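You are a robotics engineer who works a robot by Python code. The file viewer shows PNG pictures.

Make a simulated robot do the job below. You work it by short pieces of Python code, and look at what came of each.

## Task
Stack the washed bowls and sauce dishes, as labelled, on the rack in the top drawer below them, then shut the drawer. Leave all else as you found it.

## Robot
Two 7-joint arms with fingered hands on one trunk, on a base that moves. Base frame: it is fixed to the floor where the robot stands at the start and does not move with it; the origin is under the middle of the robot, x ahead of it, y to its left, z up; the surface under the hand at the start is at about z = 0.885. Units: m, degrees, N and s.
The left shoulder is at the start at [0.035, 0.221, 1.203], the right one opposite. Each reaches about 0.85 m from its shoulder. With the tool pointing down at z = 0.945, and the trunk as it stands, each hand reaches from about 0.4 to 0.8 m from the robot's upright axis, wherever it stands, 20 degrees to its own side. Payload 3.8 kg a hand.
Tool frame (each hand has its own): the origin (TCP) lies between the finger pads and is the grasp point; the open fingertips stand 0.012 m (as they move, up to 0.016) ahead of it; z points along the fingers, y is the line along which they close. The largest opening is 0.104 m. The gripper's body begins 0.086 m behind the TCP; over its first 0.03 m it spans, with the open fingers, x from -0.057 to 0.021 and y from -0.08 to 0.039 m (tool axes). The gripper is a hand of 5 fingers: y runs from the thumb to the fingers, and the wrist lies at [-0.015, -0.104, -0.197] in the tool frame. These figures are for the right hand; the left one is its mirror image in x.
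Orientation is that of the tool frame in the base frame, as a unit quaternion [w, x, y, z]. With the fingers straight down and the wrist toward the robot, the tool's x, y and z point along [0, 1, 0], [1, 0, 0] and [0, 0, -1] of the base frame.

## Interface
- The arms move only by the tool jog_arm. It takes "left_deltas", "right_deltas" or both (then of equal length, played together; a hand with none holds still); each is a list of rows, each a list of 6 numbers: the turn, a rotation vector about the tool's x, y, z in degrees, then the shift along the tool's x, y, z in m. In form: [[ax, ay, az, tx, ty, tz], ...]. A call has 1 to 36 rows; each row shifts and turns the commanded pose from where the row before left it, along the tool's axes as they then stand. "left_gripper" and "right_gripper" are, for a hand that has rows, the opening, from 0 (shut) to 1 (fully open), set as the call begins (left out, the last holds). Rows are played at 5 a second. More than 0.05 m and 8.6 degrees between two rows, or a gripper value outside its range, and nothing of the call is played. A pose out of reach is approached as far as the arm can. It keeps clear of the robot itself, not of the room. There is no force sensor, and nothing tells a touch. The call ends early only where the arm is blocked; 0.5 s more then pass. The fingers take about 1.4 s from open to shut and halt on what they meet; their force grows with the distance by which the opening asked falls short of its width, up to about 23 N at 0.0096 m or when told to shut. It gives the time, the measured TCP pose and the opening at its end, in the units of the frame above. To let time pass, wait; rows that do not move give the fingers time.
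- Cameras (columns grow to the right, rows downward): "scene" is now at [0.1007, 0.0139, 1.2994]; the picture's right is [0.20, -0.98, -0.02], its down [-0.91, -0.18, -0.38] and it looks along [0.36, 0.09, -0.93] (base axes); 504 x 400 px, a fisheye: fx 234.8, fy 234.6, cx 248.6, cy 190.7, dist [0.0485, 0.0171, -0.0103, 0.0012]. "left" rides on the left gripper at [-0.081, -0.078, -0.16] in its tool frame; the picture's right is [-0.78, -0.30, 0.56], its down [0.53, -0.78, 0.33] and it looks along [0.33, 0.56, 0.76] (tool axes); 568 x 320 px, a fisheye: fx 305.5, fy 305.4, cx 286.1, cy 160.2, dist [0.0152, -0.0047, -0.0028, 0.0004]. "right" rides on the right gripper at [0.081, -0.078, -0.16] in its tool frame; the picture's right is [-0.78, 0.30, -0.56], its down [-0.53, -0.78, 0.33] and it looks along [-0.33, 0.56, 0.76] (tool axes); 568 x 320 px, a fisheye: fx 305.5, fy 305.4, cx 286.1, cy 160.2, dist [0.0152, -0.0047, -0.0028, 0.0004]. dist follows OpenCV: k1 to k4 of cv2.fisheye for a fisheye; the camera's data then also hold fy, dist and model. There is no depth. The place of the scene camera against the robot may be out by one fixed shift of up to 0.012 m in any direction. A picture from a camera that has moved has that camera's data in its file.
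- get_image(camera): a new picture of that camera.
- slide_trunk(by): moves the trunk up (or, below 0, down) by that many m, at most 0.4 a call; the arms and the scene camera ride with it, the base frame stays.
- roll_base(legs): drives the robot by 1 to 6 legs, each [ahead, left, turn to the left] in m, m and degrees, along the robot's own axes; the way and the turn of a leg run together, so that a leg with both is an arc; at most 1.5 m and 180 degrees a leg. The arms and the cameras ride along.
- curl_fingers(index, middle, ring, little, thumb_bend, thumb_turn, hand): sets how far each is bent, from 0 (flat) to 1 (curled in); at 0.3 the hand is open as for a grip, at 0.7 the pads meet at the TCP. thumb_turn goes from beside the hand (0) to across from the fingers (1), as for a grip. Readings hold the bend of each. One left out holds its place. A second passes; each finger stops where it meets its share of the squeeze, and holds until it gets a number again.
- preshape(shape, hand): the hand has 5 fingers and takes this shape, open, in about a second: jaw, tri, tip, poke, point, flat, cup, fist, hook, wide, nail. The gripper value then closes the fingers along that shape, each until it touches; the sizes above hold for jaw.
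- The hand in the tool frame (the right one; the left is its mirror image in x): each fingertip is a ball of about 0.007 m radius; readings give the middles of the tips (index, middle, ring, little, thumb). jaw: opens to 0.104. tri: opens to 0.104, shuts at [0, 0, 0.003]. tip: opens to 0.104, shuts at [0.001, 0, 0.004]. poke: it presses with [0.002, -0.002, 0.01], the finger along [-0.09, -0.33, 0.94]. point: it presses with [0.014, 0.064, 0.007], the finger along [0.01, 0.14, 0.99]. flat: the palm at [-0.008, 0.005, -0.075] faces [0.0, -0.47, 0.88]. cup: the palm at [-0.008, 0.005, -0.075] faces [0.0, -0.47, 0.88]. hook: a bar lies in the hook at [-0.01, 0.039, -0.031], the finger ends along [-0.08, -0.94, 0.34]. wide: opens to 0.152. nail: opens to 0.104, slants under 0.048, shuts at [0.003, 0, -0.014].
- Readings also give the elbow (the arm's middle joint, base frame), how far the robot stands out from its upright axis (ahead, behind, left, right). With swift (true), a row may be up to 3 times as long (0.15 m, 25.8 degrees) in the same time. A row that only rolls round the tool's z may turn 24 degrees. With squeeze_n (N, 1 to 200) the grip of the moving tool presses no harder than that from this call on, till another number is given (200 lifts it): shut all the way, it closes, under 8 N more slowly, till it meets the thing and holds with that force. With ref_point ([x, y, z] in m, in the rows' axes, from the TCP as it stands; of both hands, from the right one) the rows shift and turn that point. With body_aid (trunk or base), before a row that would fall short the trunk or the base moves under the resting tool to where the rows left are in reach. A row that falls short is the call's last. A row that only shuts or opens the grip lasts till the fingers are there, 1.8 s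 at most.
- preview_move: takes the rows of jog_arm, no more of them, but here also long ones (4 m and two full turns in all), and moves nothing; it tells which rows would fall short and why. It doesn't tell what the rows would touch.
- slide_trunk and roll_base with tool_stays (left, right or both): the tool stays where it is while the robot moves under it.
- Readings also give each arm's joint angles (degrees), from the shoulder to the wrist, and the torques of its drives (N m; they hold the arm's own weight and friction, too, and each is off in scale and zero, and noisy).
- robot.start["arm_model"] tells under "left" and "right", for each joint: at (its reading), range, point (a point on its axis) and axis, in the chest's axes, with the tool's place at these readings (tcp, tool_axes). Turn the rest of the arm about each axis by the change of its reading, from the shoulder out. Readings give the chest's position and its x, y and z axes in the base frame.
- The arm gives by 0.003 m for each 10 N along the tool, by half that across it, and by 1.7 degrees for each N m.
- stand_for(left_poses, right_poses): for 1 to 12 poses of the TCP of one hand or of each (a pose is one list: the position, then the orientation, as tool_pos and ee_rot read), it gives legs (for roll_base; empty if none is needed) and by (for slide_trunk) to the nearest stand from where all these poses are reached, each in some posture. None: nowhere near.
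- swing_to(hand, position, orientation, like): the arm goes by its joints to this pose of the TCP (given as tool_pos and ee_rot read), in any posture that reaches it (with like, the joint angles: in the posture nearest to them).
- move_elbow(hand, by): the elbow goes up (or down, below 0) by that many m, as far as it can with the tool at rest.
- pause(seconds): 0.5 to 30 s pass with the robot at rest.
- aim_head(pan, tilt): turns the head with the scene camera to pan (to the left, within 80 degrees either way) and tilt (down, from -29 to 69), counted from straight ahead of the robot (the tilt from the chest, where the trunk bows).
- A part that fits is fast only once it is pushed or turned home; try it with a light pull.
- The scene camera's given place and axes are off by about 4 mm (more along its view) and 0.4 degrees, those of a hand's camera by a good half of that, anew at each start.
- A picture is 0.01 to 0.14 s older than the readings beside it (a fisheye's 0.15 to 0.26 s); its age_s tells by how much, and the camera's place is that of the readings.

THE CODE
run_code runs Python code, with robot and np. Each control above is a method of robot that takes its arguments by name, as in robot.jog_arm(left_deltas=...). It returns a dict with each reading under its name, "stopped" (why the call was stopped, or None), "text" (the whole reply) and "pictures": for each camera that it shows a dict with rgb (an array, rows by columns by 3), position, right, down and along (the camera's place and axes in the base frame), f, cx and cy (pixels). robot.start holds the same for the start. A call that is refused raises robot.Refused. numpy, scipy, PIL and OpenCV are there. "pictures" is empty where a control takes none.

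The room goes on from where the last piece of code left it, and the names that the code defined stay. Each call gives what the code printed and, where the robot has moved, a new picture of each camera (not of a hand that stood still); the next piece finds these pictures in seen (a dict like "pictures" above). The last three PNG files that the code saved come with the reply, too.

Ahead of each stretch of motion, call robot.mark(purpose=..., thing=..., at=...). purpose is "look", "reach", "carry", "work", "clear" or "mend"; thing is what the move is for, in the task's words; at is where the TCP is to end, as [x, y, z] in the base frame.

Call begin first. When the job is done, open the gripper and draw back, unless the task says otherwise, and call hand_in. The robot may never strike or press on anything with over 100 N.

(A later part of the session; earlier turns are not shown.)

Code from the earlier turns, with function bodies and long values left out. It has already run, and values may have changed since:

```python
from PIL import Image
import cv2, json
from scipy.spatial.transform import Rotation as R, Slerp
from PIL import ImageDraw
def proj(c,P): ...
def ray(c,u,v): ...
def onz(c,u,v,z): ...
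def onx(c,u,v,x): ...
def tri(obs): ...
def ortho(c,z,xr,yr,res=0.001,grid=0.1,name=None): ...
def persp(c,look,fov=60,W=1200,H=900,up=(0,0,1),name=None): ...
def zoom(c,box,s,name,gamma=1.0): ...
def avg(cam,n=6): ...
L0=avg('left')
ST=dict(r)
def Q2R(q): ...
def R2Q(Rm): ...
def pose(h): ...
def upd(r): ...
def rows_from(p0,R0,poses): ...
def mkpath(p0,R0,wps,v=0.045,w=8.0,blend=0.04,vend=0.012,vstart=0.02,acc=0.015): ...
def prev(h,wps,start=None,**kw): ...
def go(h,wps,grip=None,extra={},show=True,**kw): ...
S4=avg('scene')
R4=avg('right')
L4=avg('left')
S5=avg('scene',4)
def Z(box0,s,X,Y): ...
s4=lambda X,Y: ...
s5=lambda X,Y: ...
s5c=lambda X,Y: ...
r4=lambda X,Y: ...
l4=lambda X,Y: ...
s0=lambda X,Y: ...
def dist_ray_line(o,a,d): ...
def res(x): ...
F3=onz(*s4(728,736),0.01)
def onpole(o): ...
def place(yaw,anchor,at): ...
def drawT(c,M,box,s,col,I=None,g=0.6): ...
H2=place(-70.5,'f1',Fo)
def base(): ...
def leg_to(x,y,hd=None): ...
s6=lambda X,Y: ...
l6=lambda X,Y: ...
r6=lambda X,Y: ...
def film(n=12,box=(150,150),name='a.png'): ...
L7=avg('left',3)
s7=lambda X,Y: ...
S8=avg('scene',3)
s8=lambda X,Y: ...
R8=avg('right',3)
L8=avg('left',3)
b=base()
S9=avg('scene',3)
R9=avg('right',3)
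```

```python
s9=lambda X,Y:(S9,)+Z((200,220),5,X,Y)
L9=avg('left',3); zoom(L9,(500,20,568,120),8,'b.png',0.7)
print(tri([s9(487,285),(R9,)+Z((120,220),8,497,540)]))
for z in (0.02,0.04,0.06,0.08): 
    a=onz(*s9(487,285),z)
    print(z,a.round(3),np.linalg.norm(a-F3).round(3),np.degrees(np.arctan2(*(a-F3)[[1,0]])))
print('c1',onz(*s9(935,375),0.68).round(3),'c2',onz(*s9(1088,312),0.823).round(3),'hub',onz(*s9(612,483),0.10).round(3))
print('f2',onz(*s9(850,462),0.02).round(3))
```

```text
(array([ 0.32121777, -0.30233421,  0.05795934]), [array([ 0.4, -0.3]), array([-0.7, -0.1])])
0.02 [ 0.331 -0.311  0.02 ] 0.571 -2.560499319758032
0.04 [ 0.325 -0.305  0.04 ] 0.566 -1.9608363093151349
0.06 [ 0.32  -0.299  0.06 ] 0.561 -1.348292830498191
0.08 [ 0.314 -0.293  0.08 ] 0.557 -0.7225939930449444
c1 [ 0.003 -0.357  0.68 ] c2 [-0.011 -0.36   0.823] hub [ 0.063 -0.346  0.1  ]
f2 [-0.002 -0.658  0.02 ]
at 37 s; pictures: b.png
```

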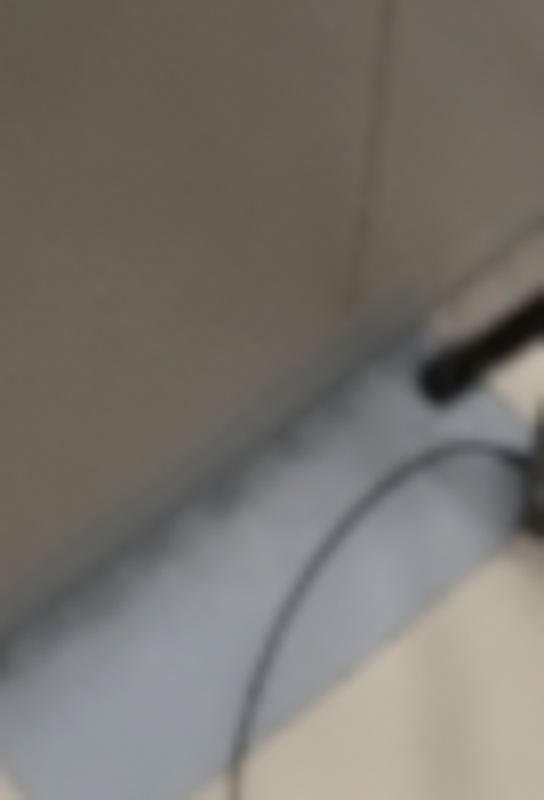

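```python
b=base()
r=upd(robot.roll_base(legs=[leg_to(b[0]+0.07,b[1]-0.025)]))
print(ST['time'],base(),ST['right_elbow'])
b=base()
r=upd(robot.roll_base(legs=[leg_to(b[0]+0.055,b[1]-0.008)]))
print(ST['time'],base(),ST['right_elbow'])
ims=film()
S10=avg('scene',3); zoom(S10,(200,220,504,380),5,'b.png',0.6)
I=drawT(S10,H2,np.array((200,220,504,380)),5,(255,0,0)); I.save('b.png')
```

```text
38.5 [-0.1025  0.0847  2.1   ] [0.0698, -0.399, 1.2085]
40.2 [-0.0458  0.0794  2.2   ] [0.1225, -0.4092, 1.2068]
at 40 s; pictures: scene, right, left, a.png, tmp.png, b.png
```

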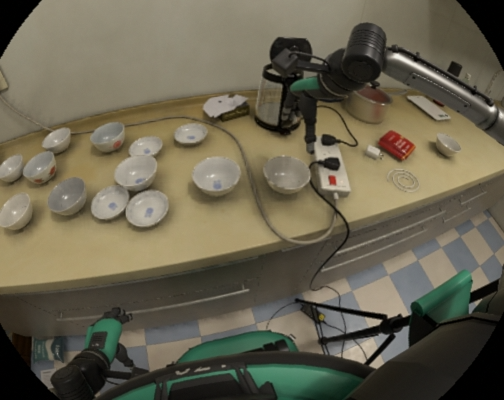

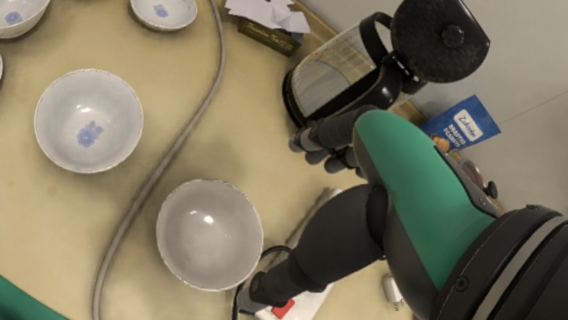

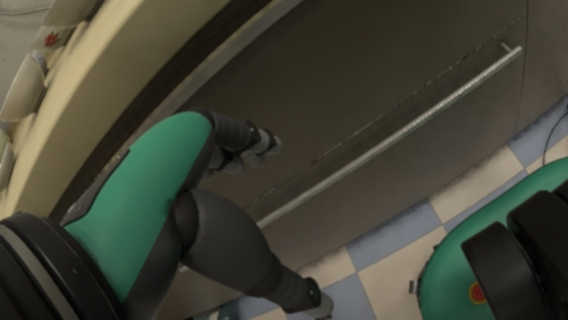

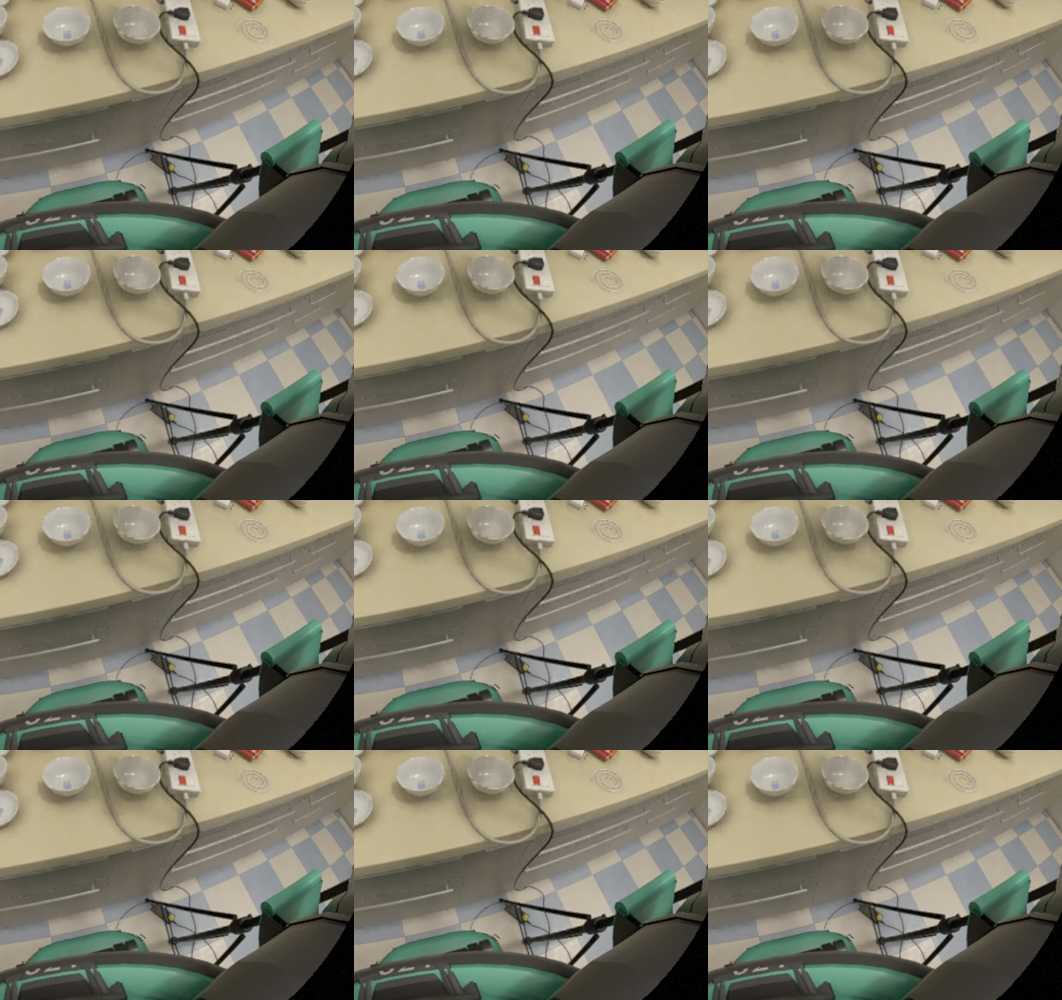

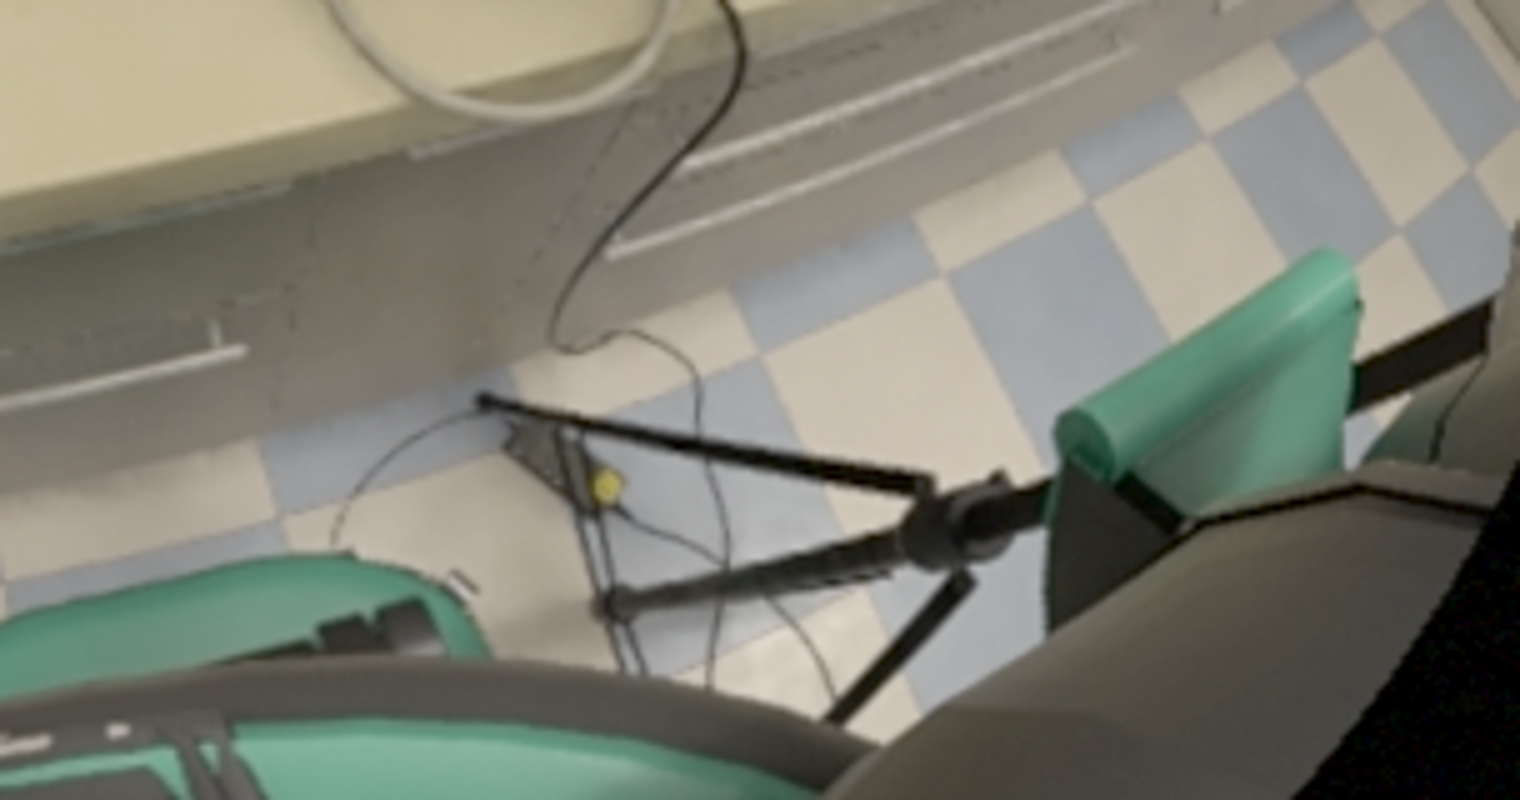

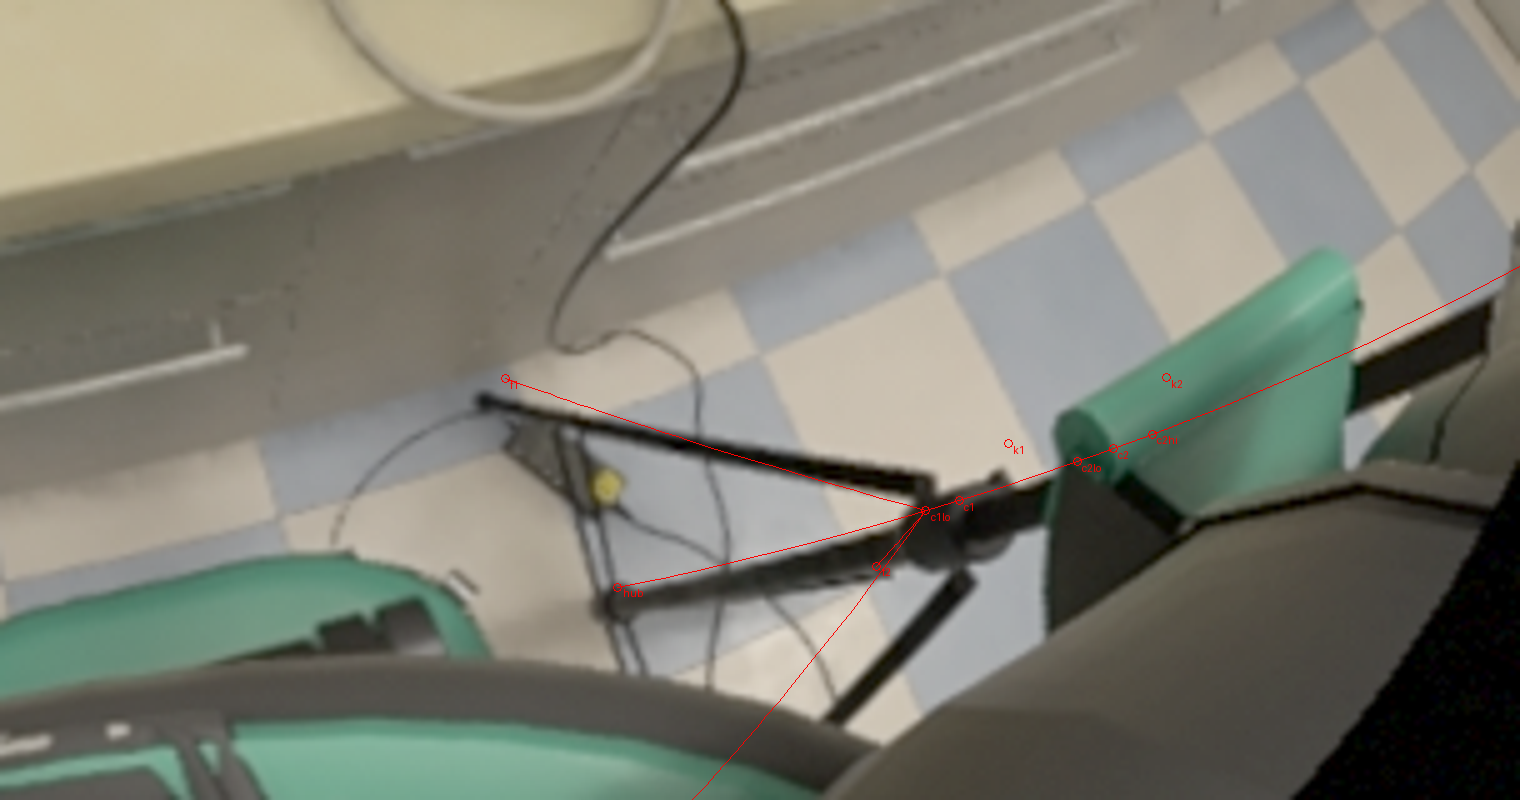

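```python
s10=lambda X,Y:(S10,)+Z((200,220),5,X,Y)
print('f1',onz(*s10(484,401),0.012).round(3),'first',onz(*s0(227,200),0.012).round(3))
print('tile corner now',onz(*s10(762,355),0).round(3),'first',onz(*s0(572,332),0).round(3))
print('c1',onz(*s10(958,525),0.67).round(3),'hub',onz(*s10(615,604),0.08).round(3))
print('k1 tip now',onz(*s10(1001,477),0.685).round(3),'first',onz(*s0(780,652),0.685).round(3))
for z in (1.0,1.05,1.1): print(z,onz(*s10(1480,332),z).round(3))
print('c2 edge first',onz(*s0(865,692),0.79).round(3), onz(*s0(805,692),0.76).round(3))
print(ST['right_elbow'],ST['right_joint angles'],ST['stands out'])
```

```text
f1 [ 0.328 -0.302  0.012] first [ 0.347 -0.331  0.012]
tile corner now [ 0.284 -0.655  0.   ] first [ 0.282 -0.65   0.   ]
c1 [ 0.035 -0.365  0.67 ] hub [ 0.068 -0.348  0.08 ]
k1 tip now [ 0.05  -0.397  0.685] first [ 0.068 -0.41   0.685]
1.0 [ 0.007 -0.418  1.   ]
1.05 [ 0.017 -0.343  1.05 ]
1.1 [ 0.026 -0.268  1.1  ]
c2 edge first [ 0.061 -0.375  0.79 ] [ 0.058 -0.371  0.76 ]
[0.1225, -0.4092, 1.2068] [95.1, 73.3, -82.4, 126.1, 65.2, -74.1, 56.0] [0.537, 0.371, 0.578, 0.547]
at 40 s; pictures: none, as the robot has not moved
```

```python
robot.mark(purpose="clear",thing="light stand: draw the right elbow away from its pole",at=[0.42,0.08,1.05])
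r=upd(robot.roll_base(legs=[[0.012,0.21,0]]))
print(ST['time'],base(),ST['right_elbow'])
S11=avg('scene',4); L11=avg('left',4); R11=avg('right',4)
s11=lambda X,Y:(S11,)+Z((200,220),5,X,Y)
I=drawT(S11,H2,np.array((200,220,504,380)),5,(255,0,0)); I.save('b.png')
```

```text
42.5 [-0.0426  0.2883  2.3   ] [0.1327, -0.197, 1.2092]
at 42 s; pictures: scene, right, left, tmp.png, b.png
```

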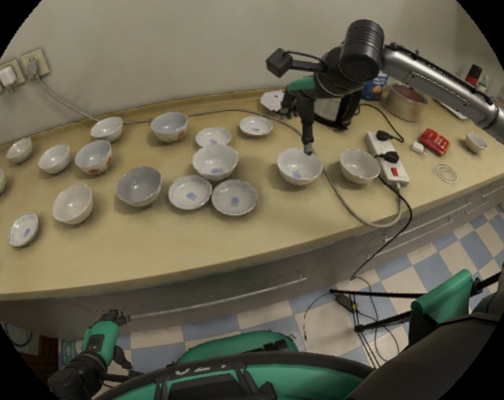

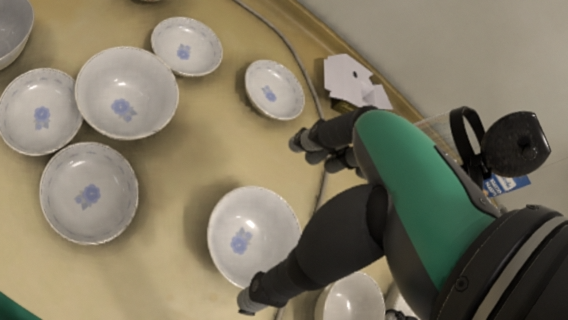

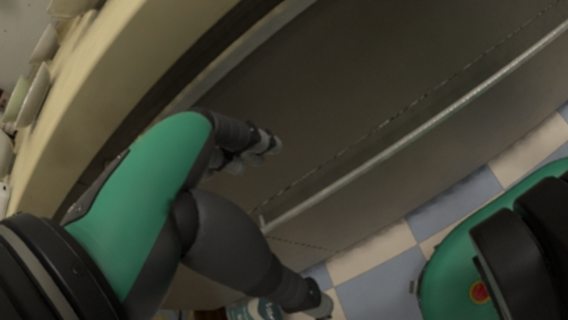

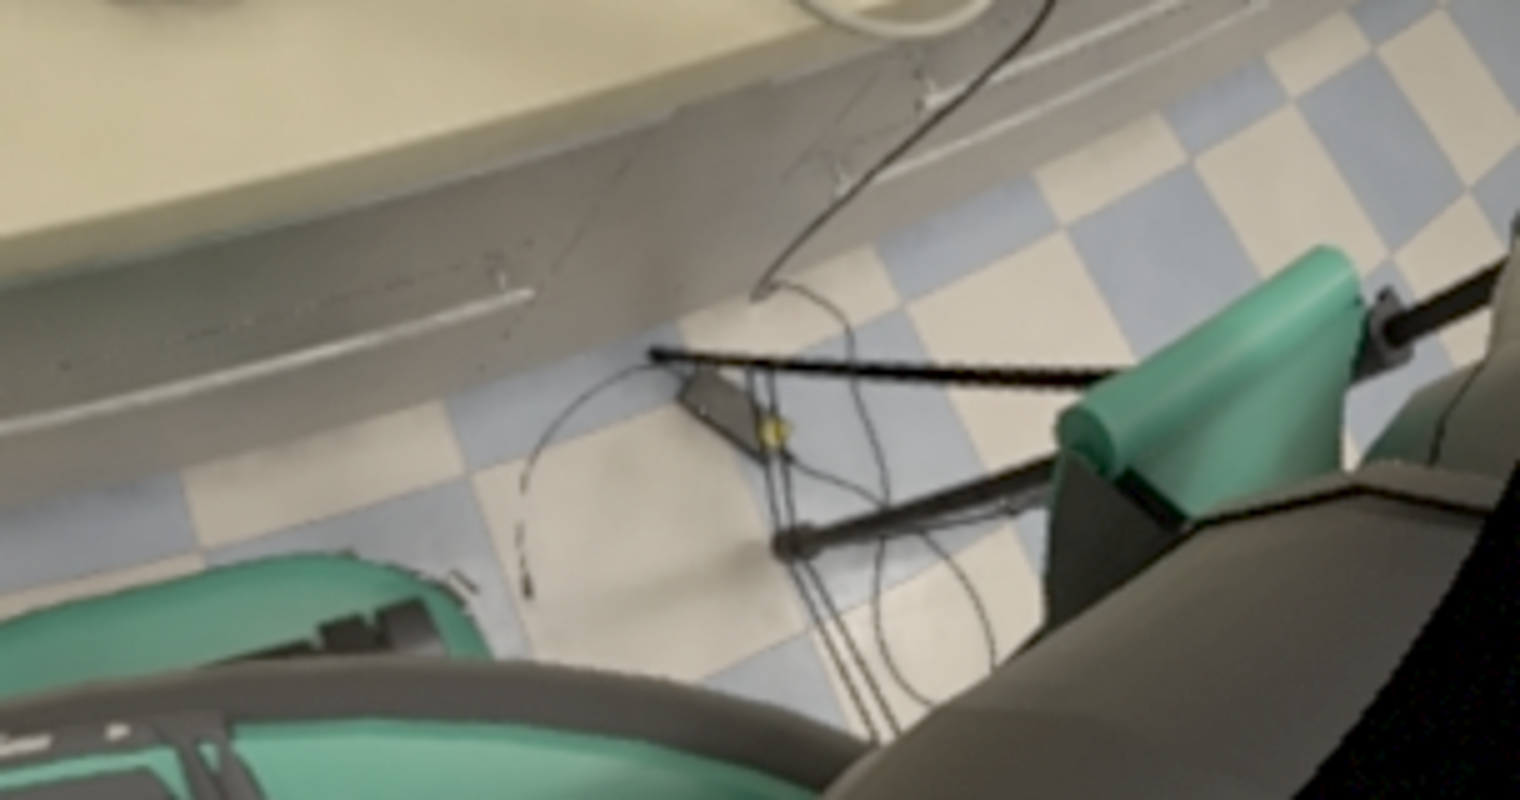

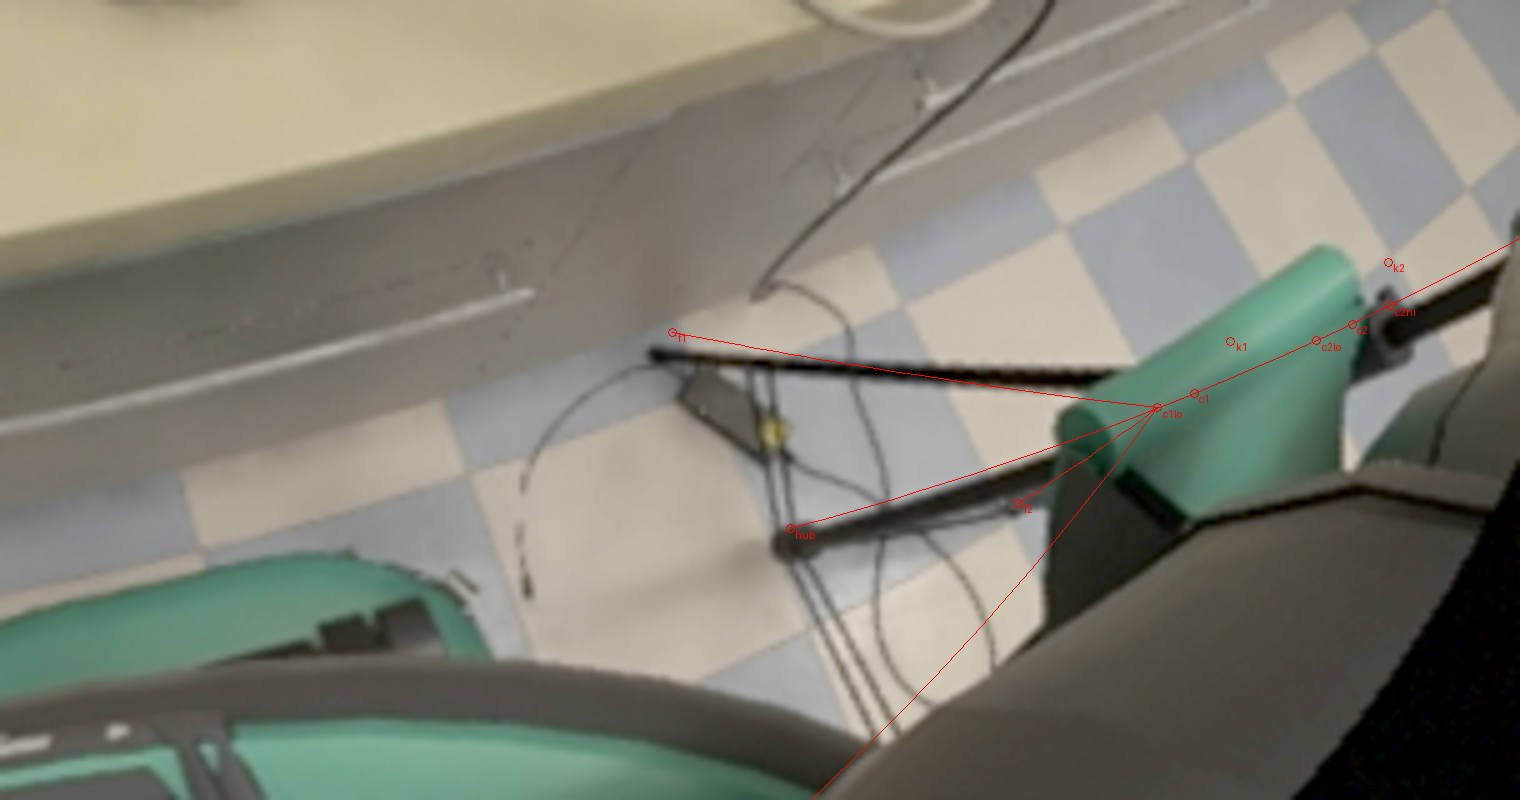

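```python
def crops(items,name,s=6,g=0.55):
    ims=[]
    for c,(u,v),h in items:
        im=np.pad(c['rgb'],((h,h),(h,h),(0,0)))[v:v+2*h,u:u+2*h]
        im=(255*(im/255.)**g).astype(np.uint8)
        ims.append(np.array(Image.fromarray(im).resize((2*h*s,2*h*s),Image.BICUBIC)))
    n=len(ims); cols=min(n,3); rows=(n+cols-1)//cols
    while len(ims)<rows*cols: ims.append(np.zeros_like(ims[0]))
    Image.fromarray(np.vstack([np.hstack(ims[j*cols:(j+1)*cols]) for j in range(rows)])).save(name)
P=np.array([0.262,0.74,0.80])
it=[(c,tuple(proj(c,P).round().astype(int)),40) for c in (L4,L7,L8,L9,S4,S9)]
print([x[1] for x in it]); crops(it,'a.png')
zoom(L11,(60,0,380,200),5,'b.png',0.5)
```

```text
[(np.int64(93), np.int64(81)), (np.int64(74), np.int64(121)), (np.int64(64), np.int64(144)), (np.int64(57), np.int64(181)), (np.int64(122), np.int64(183)), (np.int64(14), np.int64(259))]
at 42 s; pictures: a.png, b.png
```

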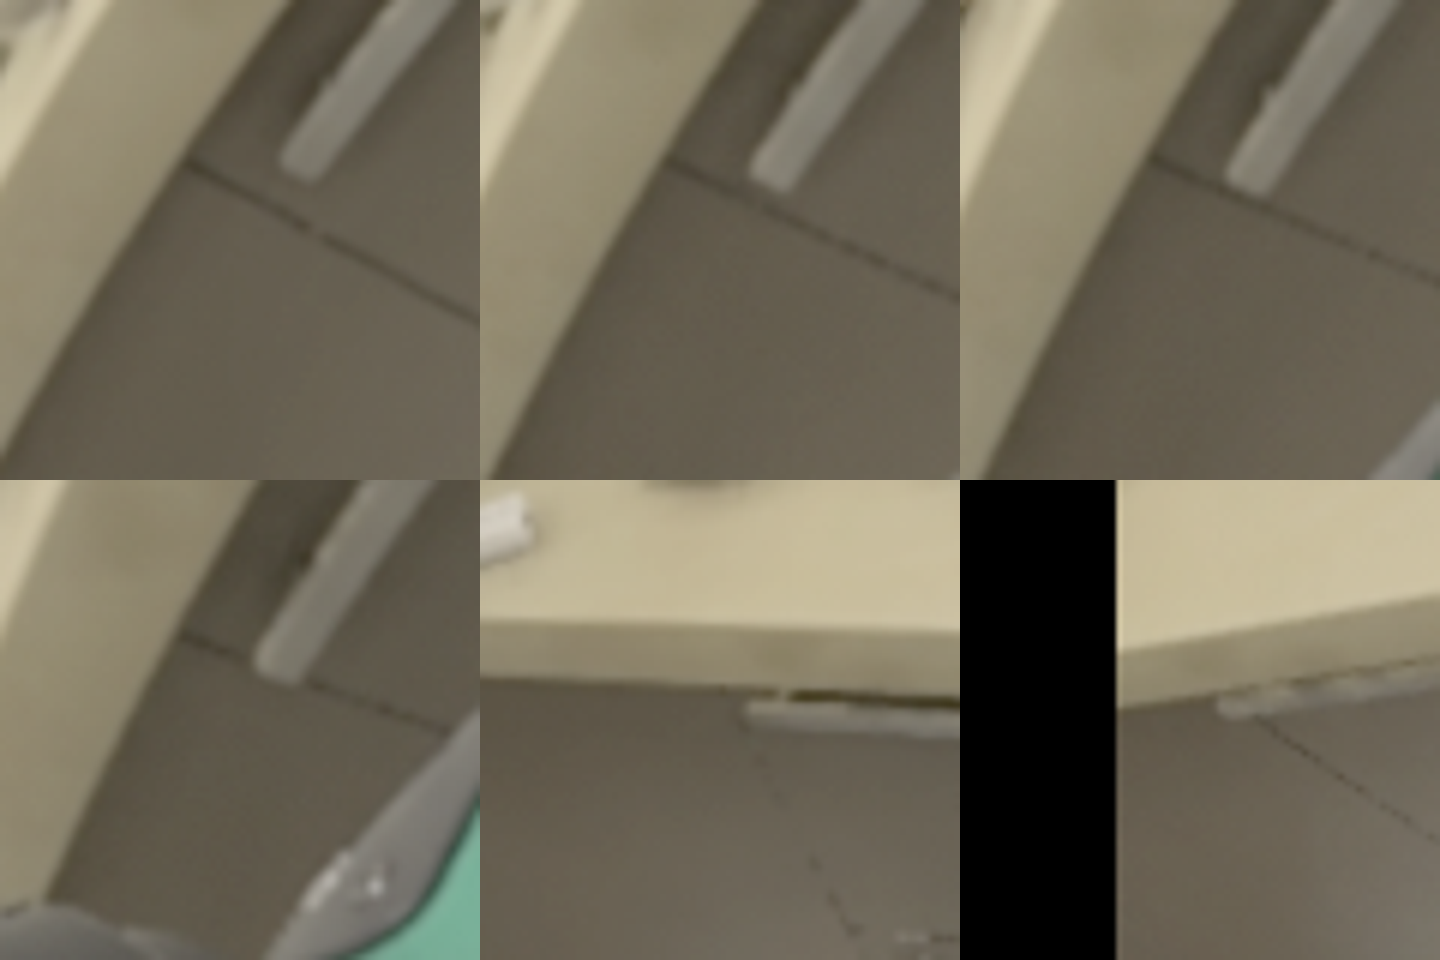

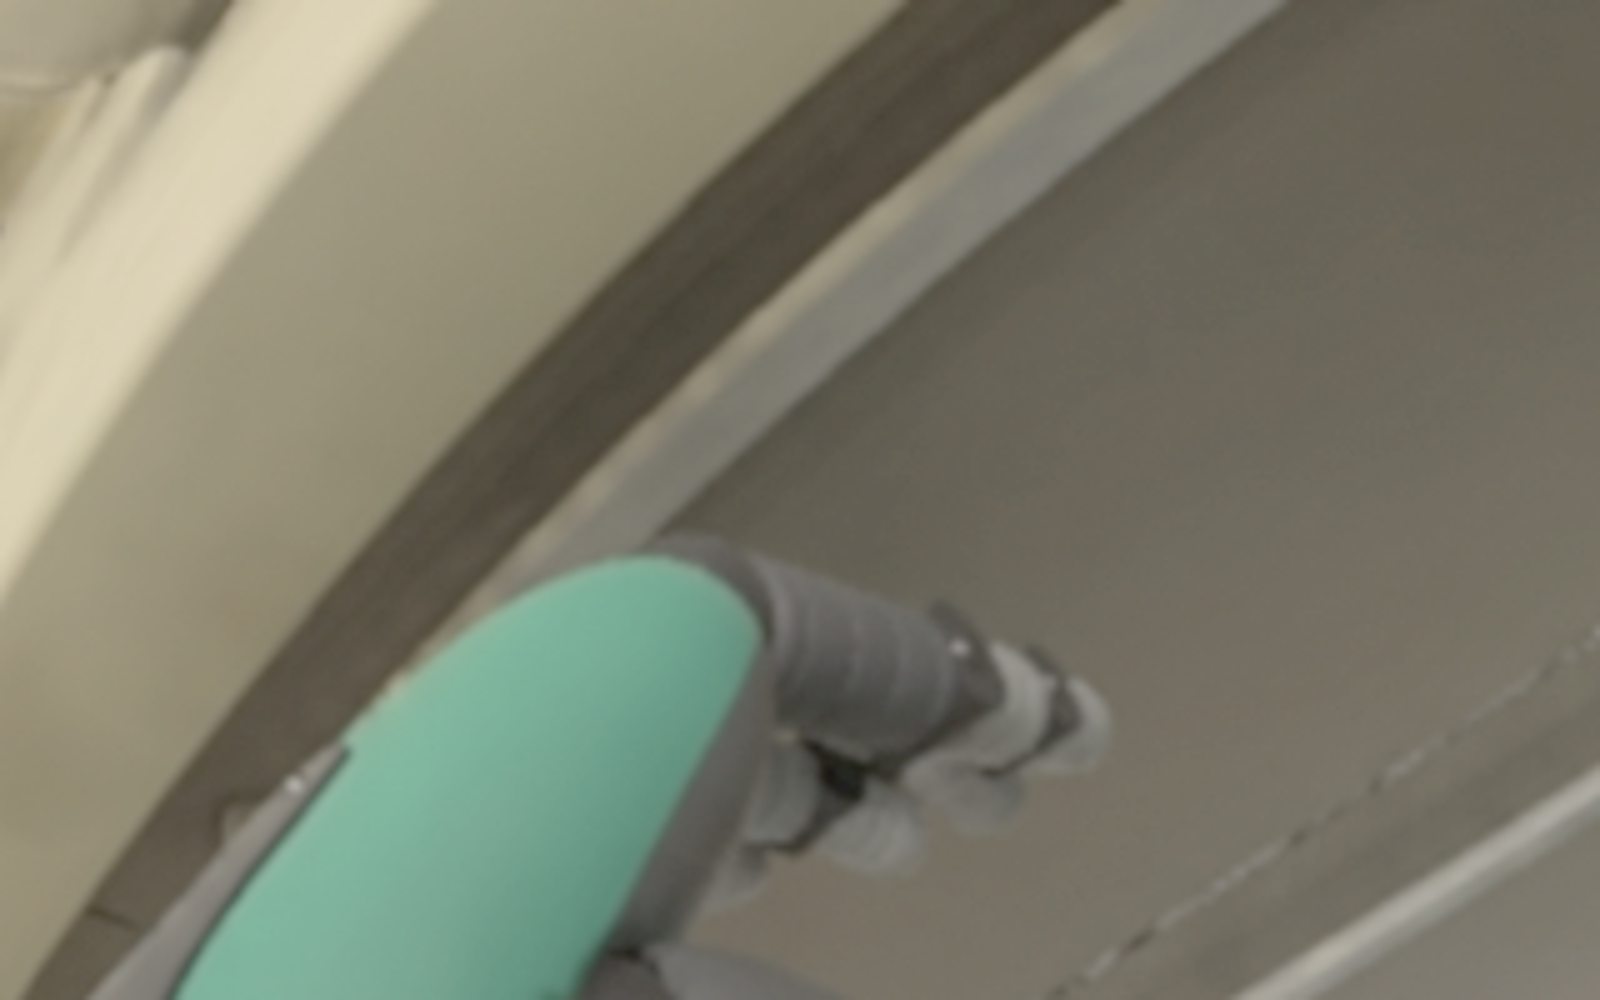

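```python
from scipy.ndimage import map_coordinates, gaussian_filter
TH=2.3
def W(a,b,z,th=None):
    t=np.radians(TH if th is None else th); a,b,z=np.broadcast_arrays(np.asarray(a,float),np.asarray(b,float),np.asarray(z,float))
    return np.stack([a*np.cos(t)-b*np.sin(t),a*np.sin(t)+b*np.cos(t),z],-1)
def AB(P,th=None):
    t=np.radians(TH if th is None else th); P=np.asarray(P,float)
    return np.stack([P[...,0]*np.cos(t)+P[...,1]*np.sin(t),-P[...,0]*np.sin(t)+P[...,1]*np.cos(t),P[...,2]],-1)
def gray(c): return c['rgb'].astype(float).mean(-1)
def face(c,a,br,zr,res=0.001,g=0.6):
    B,Zz=np.meshgrid(np.arange(br[1],br[0],-res),np.arange(zr[1],zr[0],-res))
    uv=proj(c,W(a,B,Zz)).astype(np.float32)
    im=cv2.remap(c['rgb'],uv[...,0],uv[...,1],cv2.INTER_CUBIC); return (255*(im/255.)**g).astype(np.uint8)
ims=[face(c,0.285,(-0.1,0.85),(0.77,0.91),0.0007) for c in (L0,L11,L9,L7,L4,S4,R4)]
I=Image.fromarray(np.vstack(ims)); D=ImageDraw.Draw(I,'RGBA')
for k in range(7):
    for z in (0.8,0.85,0.885): 
        y=k*ims[0].shape[0]+(0.91-z)/0.0007; D.line([0,y,I.size[0],y],fill=(255,0,0,90))
I.save('a.png')
```

```text
at 42 s; pictures: a.png
```

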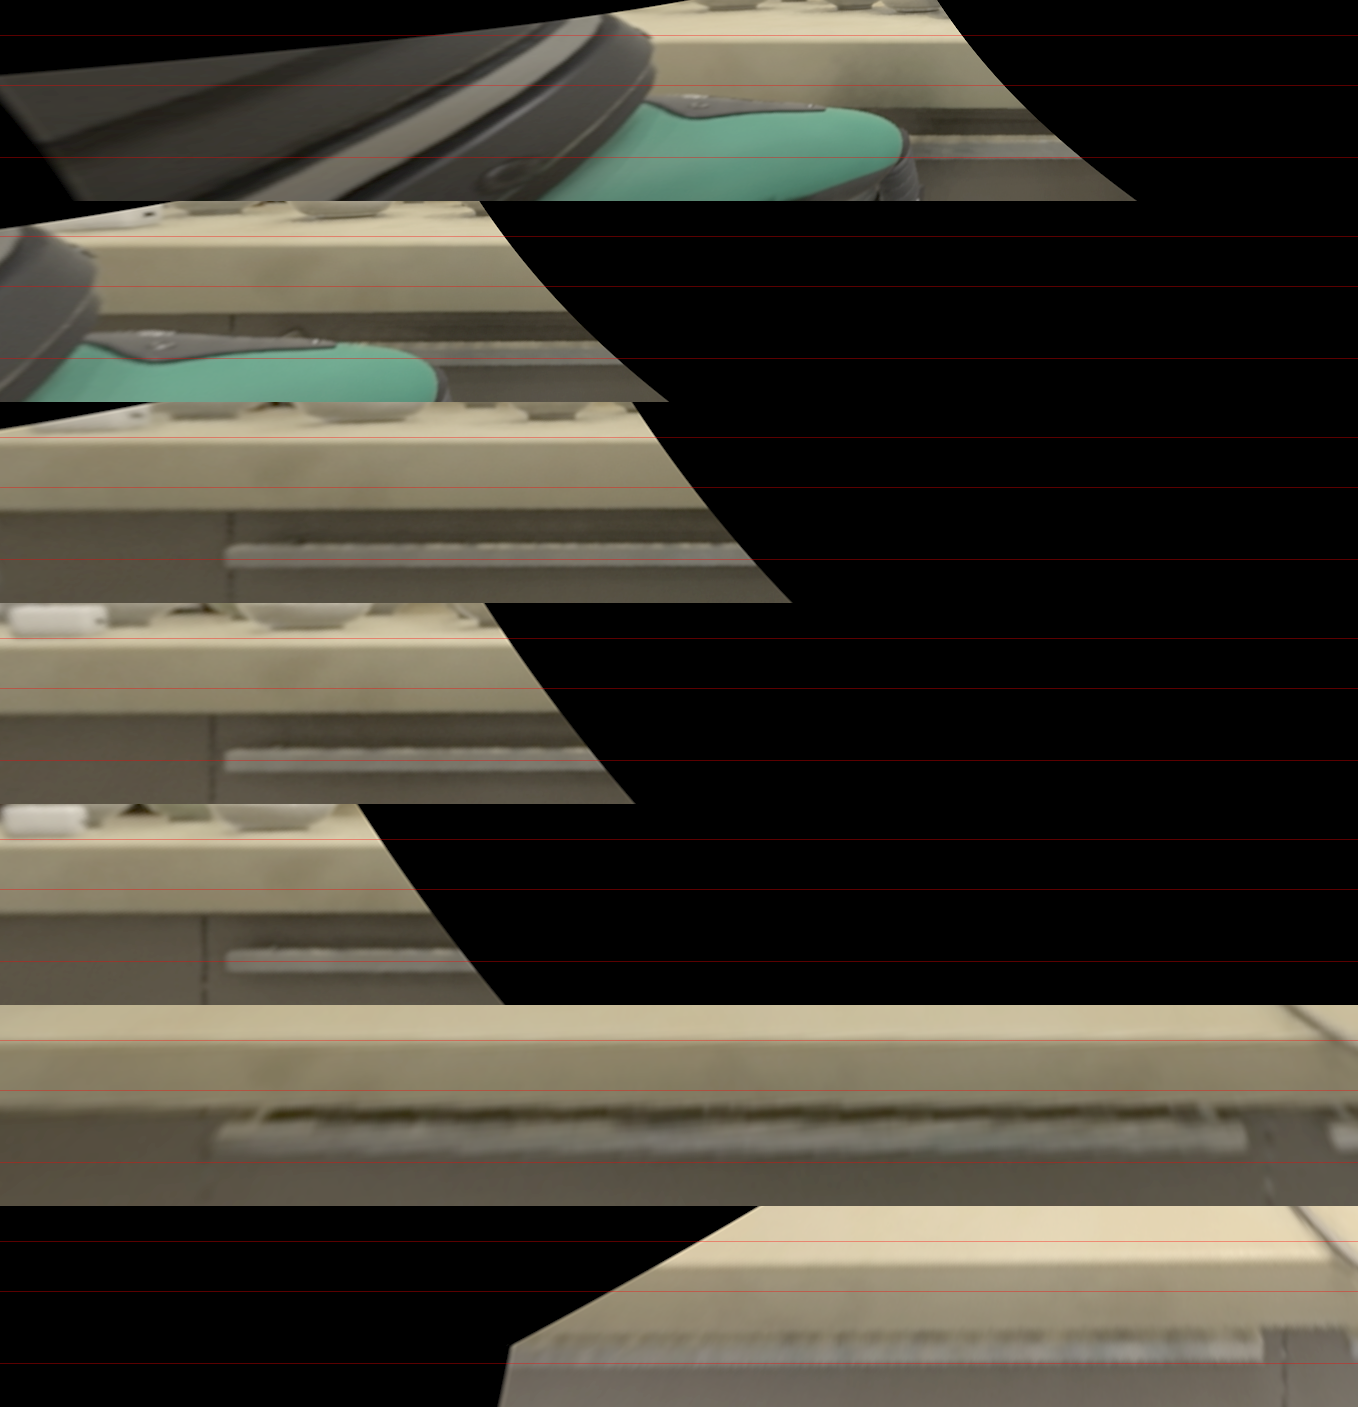

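```python
AM=robot.start['arm_model']
def fk_chest(h,q,pts=False):
    m=AM[h]; dq=np.radians(np.array(q)-m['at']); Rm=np.eye(3); t=np.zeros(3); P=[];A=[]
    for i in range(7):
        p=np.array(m['point'][i]); ax=np.array(m['axis'][i]); ax=ax/np.linalg.norm(ax)
        P.append(Rm@p+t); A.append(Rm@ax)
        Ri=R.from_rotvec(ax*dq[i]).as_matrix()
        t=Rm@(p-Ri@p)+t; Rm=Rm@Ri
    tcp=Rm@np.array(m['tcp'])+t; Rt=Rm@np.array(m['tool_axes']).T
    return (tcp,Rt,np.array(P),np.array(A)) if pts else (tcp,Rt)
def chest(): return np.array(ST['chest position']),np.array(ST['chest axes']).T
for h in ('left','right'):
    cp,cR=chest(); t_,R_,P_,A_=fk_chest(h,ST[h+'_joint angles'],True)
    print(h,(cp+cR@t_).round(4),ST[h+'_tool_pos'],(cp+cR@P_[3]).round(3),ST[h+'_elbow'])
    print('joints in tool frame',((P_-t_)@R_).round(3)[4:],(A_@R_).round(2)[4:])
def ik(h,p,Rm,q0,ch=None,iters=100):
    cp,cR=chest() if ch is None else ch
    pt=cR.T@(np.array(p)-cp); Rt=cR.T@Rm.as_matrix(); q=np.array(q0,float); rg=np.array(AM[h]['range'])
    for _ in range(iters):
        t_,R_,P_,A_=fk_chest(h,q,True)
        e=np.r_[pt-t_,0.2*R.from_matrix(Rt@R_.T).as_rotvec()]
        if np.linalg.norm(e)<2e-4: break
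        J=np.vstack([np.cross(A_,t_-P_).T,0.2*A_.T])
        free=np.ones(7,bool)
        for k in range(2):
            Jf=J*free; dq=np.degrees(Jf.T@np.linalg.solve(Jf@Jf.T+1e-4*np.eye(6),e))
            bad=((q>=rg[:,1]-1e-6)&(dq>0))|((q<=rg[:,0]+1e-6)&(dq<0))
            if not bad.any(): break
            free&=~bad
        dq*=min(1,15/np.abs(dq).max()); q=np.clip(q+dq,rg[:,0],rg[:,1])
    t_,R_,P_,A_=fk_chest(h,q,True)
    return q,np.linalg.norm(e),cp+P_@cR.T
def toolR(zdir,ydir):
    z=np.array(zdir,float); z/=np.linalg.norm(z); y=np.array(ydir,float); y-=z*(y@z); y/=np.linalg.norm(y)
    return R.from_matrix(np.stack([np.cross(y,z),y,z],1))
def virt(p,Rm,bp):
    """pose as it would be relative to the present base if the base stood at bp=(x,y,heading)"""
    b=base(); Rz=R.from_euler('z',b[2]-bp[2],degrees=True)
    return Rz.apply(np.array(p)-[bp[0],bp[1],0])+[b[0],b[1],0],Rz*Rm
NV=W(1,0,0); TV=W(0,1,0); UP=np.array([0,0,1.])
def Rbar(up): return toolR(NV*np.cos(np.radians(up))+UP*np.sin(np.radians(up)),UP)
bp=(-0.40,0.28,2.3)
for up in (0,10,20):
    wps=[virt(W(a,0.47,0.799),Rbar(up),bp) for a in (0.15,0.295,-0.05)]
    print(up,prev('left',wps))
    q=ST['left_joint angles']
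    for p_,R_ in wps:
        q,e,P_=ik('left',p_,R_,q); print(q.round(),round(e,4))
```

```text
left [0.1514 0.5137 0.7615] [0.152, 0.516, 0.7604] [-0.076  0.785  1.119] [-0.073, 0.7836, 1.1182]
joints in tool frame [[ 0.204 -0.178 -0.289]
 [ 0.015 -0.104 -0.197]
 [ 0.015 -0.071 -0.153]] [[ 0.85 -0.33 -0.41]
 [-0.02 -0.8   0.6 ]
 [-0.   -0.6  -0.8 ]]
right [0.4303 0.0838 1.0534] [0.4302, 0.0847, 1.0535] [ 0.13  -0.196  1.21 ] [0.1327, -0.197, 1.2092]
joints in tool frame [[-0.198 -0.229 -0.171]
 [-0.015 -0.104 -0.197]
 [-0.015 -0.071 -0.153]] [[ 0.82  0.56 -0.12]
 [-0.53  0.68 -0.51]
 [ 0.    0.6   0.8 ]]
0 left hand would fall short: row 2, 3 (row 2: joint 7 at its end (1 is at the shoulder); short by 0.088 m and 0.0 degrees; the last pose is in reach with the trunk moved by -0.2 m; with body_aid the robot looks for a place from which the rows are in reach)
left fingertips at the last pose, as now bent (base frame): [[0.292, 0.467, 0.857], [0.292, 0.484, 0.858], [0.287, 0.501, 0.859], [0.268, 0.515, 0.857], [0.29, 0.473, 0.74]]
[  20.   15.  -47.   46. -131.  -82.  161.] 0.0
[  41.    5.  -51.   17. -130.  -76.  167.] 0.0523
[  -8.   31.  -51.   78. -131.  -92.  147.] 0.0
10 left hand would fall short: row 1, 2, 3 (row 1: joint 7 at its end (1 is at the shoulder); short by 0.006 m and 2.0 degrees; no clear posture reaches the last pose from here; it does with the base -0.071 m ahead and -0.071 to the left; it does with the tool turned by [3.0, 0.0, -15.0] degrees about the base axes; with body_aid the robot looks for a place from which the rows are in reach)
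left fingertips at the last pose, as now bent (base frame): [[0.281, 0.467, 0.857], [0.282, 0.484, 0.858], [0.277, 0.501, 0.859], [0.258, 0.515, 0.852], [0.3, 0.474, 0.742]]
[  35.   -1.  -50.    4. -132. -104.  172.] 0.0101
[  45.   -1.  -53.    4. -132.  -88.  172.] 0.0818
[  20.   -4.   -4.    2. -164. -115.  172.] 0.093
20 left hand would fall short: row 1, 2, 3 (row 1: joint 7 at its end (1 is at the shoulder); short by 0.03 m and 9.0 degrees; no clear posture reaches the last pose from here; it does with the base 0.071 m ahead and -0.071 to the left; it does with the tool turned by [3.0, 11.0, -10.0] degrees about the base axes; with body_aid the robot looks for a place from which the rows are in reach)
left fingertips at the last pose, as now bent (base frame): [[0.272, 0.466, 0.855], [0.271, 0.483, 0.856], [0.267, 0.5, 0.856], [0.249, 0.514, 0.847], [0.31, 0.474, 0.745]]
[  33.    2.  -55.   10. -129. -107.  172.] 0.0366
[  43.    2.  -54.   10. -130.  -87.  172.] 0.0961
[   2.   15.  -43.   48. -147. -114.  160.] 0.0001
at 42 s; pictures: scene
```

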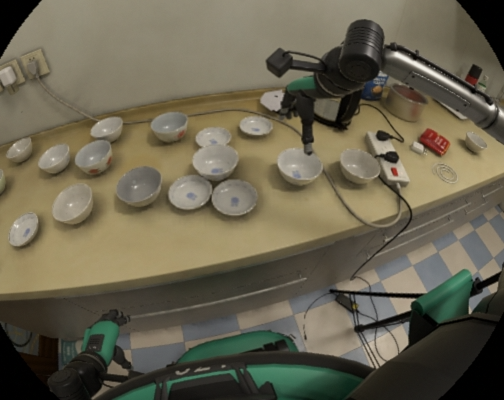

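```python
def Rund(up,yaw=0):
    n=R.from_euler('z',yaw,degrees=True).apply(NV)
    return toolR(n*np.cos(np.radians(up))+UP*np.sin(np.radians(up)),-UP)
bp=(-0.33,0.30,2.3)
p0,R0=pose('left')
Rg=Rund(18)
hax=np.array([0,0.6,0.8])
def roll_path(R0,R1,sign,n):
    # split into a swing of the hand's axis and a roll about it (sign picks the way round)
    a0,a1=R0.apply(hax),R1.apply(hax); sw=R.align_vectors([a1],[a0])[0]
    tw=((sw*R0).inv()*R1).as_rotvec()@hax
    if tw*sign<0: tw+=sign*2*np.pi
    return [R.from_rotvec(sw.as_rotvec()*t)*R0*R.from_rotvec(hax*tw*t) for t in np.linspace(0,1,n+1)[1:]],np.degrees(tw)
for sign in (1,-1):
    p1,R1=virt(W(0.19,0.45,0.77),Rg,bp)
    Rs,tw=roll_path(R0,R1,sign,6); print('twist',tw)
    wps=[(p0+(p1-p0)*min(1,(i+1)/5),Rs[i]) for i in range(6)]+[virt(W(0.295,0.45,0.799),Rg,bp),virt(W(-0.05,0.45,0.799),Rg,bp)]
    q=ST['left_joint angles']
    for p_,R_ in wps:
        q,e,P_=ik('left',p_,R_,q); print(q.round(),round(e,4),P_[3].round(2))
    print(prev('left',wps))
print(onz(S5,1272/3,457/3,0.78),onz(S5,1400/3,690/3,0.78))
```

```text
twist 180.21764290688785
[-21.  62. -39. 139. -23. -61.  49.] 0.0 [-0.07  0.76  1.06]
[ -5.  53. -50. 131. -25. -63.  17.] 0.0001 [-0.04  0.73  1.01]
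[  8.  47. -59. 121. -29. -63.  -9.] 0.0 [0.   0.71 0.99]
[ 19.  41. -67. 109. -34. -61. -31.] 0.0 [0.04 0.68 0.97]
[ 29.  35. -75.  95. -38. -58. -52.] 0.0 [0.09 0.66 0.97]
[ 32.  36. -83.  91. -47. -60. -69.] 0.0001 [0.1  0.66 0.98]
[ 42.  30. -79.  77. -38. -49. -73.] 0.0 [0.14 0.64 0.99]
[ 12.  48. -96. 116. -68. -85. -69.] 0.0001 [-0.    0.71  0.99]
left hand would fall short: row 8 (row 8: the arm would meet the robot's body; short by 0.087 m and 0.0 degrees; no clear posture reaches the last pose from here; it does with the base -0.1 m ahead and 0.0 to the left; it does with the tool turned by [3.0, 11.0, -10.0] degrees about the base axes; with body_aid the robot looks for a place from which the rows are in reach)
left fingertips at the last pose, as now bent (base frame): [[0.239, 0.44, 0.745], [0.241, 0.423, 0.744], [0.239, 0.406, 0.742], [0.22, 0.39, 0.739], [0.203, 0.432, 0.856]]
twist -179.78235709311215
[-38.  63. -23. 138. -24. -52. 109.] 0.0 [-0.11  0.76  1.08]
[-34.  47. -20. 130. -26. -45. 126.] 0.0 [-0.13  0.71  1.02]
[-28.  28. -17. 121. -28. -37. 142.] 0.0 [-0.14  0.64  0.97]
[-21.   9. -13. 109. -29. -26. 157.] 0.0 [-0.12  0.55  0.93]
[-12.  -8.  -6.  95. -29. -14. 171.] 0.0 [-0.07  0.46  0.92]
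[-12. -18.   0.  91. -10.  -2. 172.] 0.0 [-0.07  0.42  0.93]
[  7. -19.   6.  77. -12.  -8. 171.] 0.0 [0.03 0.42 0.93]
[-58. -14. -10. 116.  -9.  16. 171.] 0.0 [-0.25  0.42  1.05]
left hand would fall short: row 5, 6, 7, 8 (row 5: the arm would meet the robot's body; short by 0.012 m and 6.0 degrees; no clear posture reaches the last pose from here; it does with the base -0.1 m ahead and 0.0 to the left; it does with the tool turned by [3.0, 11.0, -10.0] degrees about the base axes; with body_aid the robot looks for a place from which the rows are in reach)
left fingertips at the last pose, as now bent (base frame): [[0.24, 0.44, 0.745], [0.241, 0.423, 0.744], [0.239, 0.406, 0.742], [0.22, 0.39, 0.739], [0.203, 0.432, 0.856]]
[-0.90935431 -2.67073313  0.78      ] [-0.95358044 -1.116521    0.78      ]
at 42 s; pictures: scene
```

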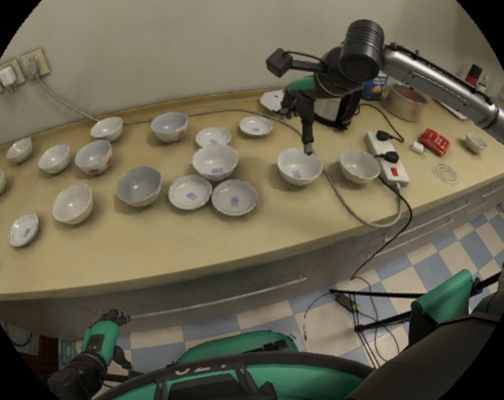

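```python
robot.mark(purpose="reach",thing="handle of the top drawer",at=[float(x) for x in W(0.295,0.50,0.799)])
upd(robot.aim_head(pan=8,tilt=45))
r=upd(robot.roll_base(legs=[leg_to(-0.335,0.28)]))
print(ST['time'],base())
S12=avg('scene',4)
p0,R0=pose('left'); p1=W(0.21,0.50,0.787)
Rs,tw=roll_path(R0,Rg,1,6)
wps=[(p0+(p1-p0)*((i+1)/6)**0.8,Rs[i]) for i in range(6)]
txt=prev('left',wps+[(W(0.295,0.5,0.799),Rg),(W(-0.02,0.5,0.799),Rg)]); print(txt)
if txt.startswith('every'):
    go('left',wps,grip=0.36,w=8.4)
    L12=avg('left',4); zoom(L12,(0,0,568,320),3,'a.png',0.6)
    R12=avg('right',4)
    S13=avg('scene',4); zoom(S13,(60,130,300,330),6,'b.png',0.6)
    print(ST['left_fingertips'],ST['left_bend'])
```

```text
46.2 [-0.3325  0.275   2.9   ]
every row is in reach
left fingertips at the last pose, as now bent (base frame): [[-0.018, 0.505, 0.744], [-0.017, 0.488, 0.744], [-0.019, 0.471, 0.741], [-0.038, 0.455, 0.738], [-0.055, 0.498, 0.855]]
left rows 24 at [0.1907 0.5084 0.7858] err [ 0.0009  0.0004 -0.0012] rot err 0.2 open 0.037 q [29.9, 45.1, -74.9, 93.1, -47.0, -50.2, -68.5] t 51.4
[[-0.0062, 0.0262, 0.0043], [0.0113, 0.026, 0.0036], [0.0271, 0.0261, -0.0003], [0.0433, 0.0279, -0.0127], [-0.0002, -0.0259, 0.0027]] [0.55, 0.56, 0.56, 0.56, 0.55, 1.0]
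at 51 s; pictures: scene, right, left, a.png, b.png
```

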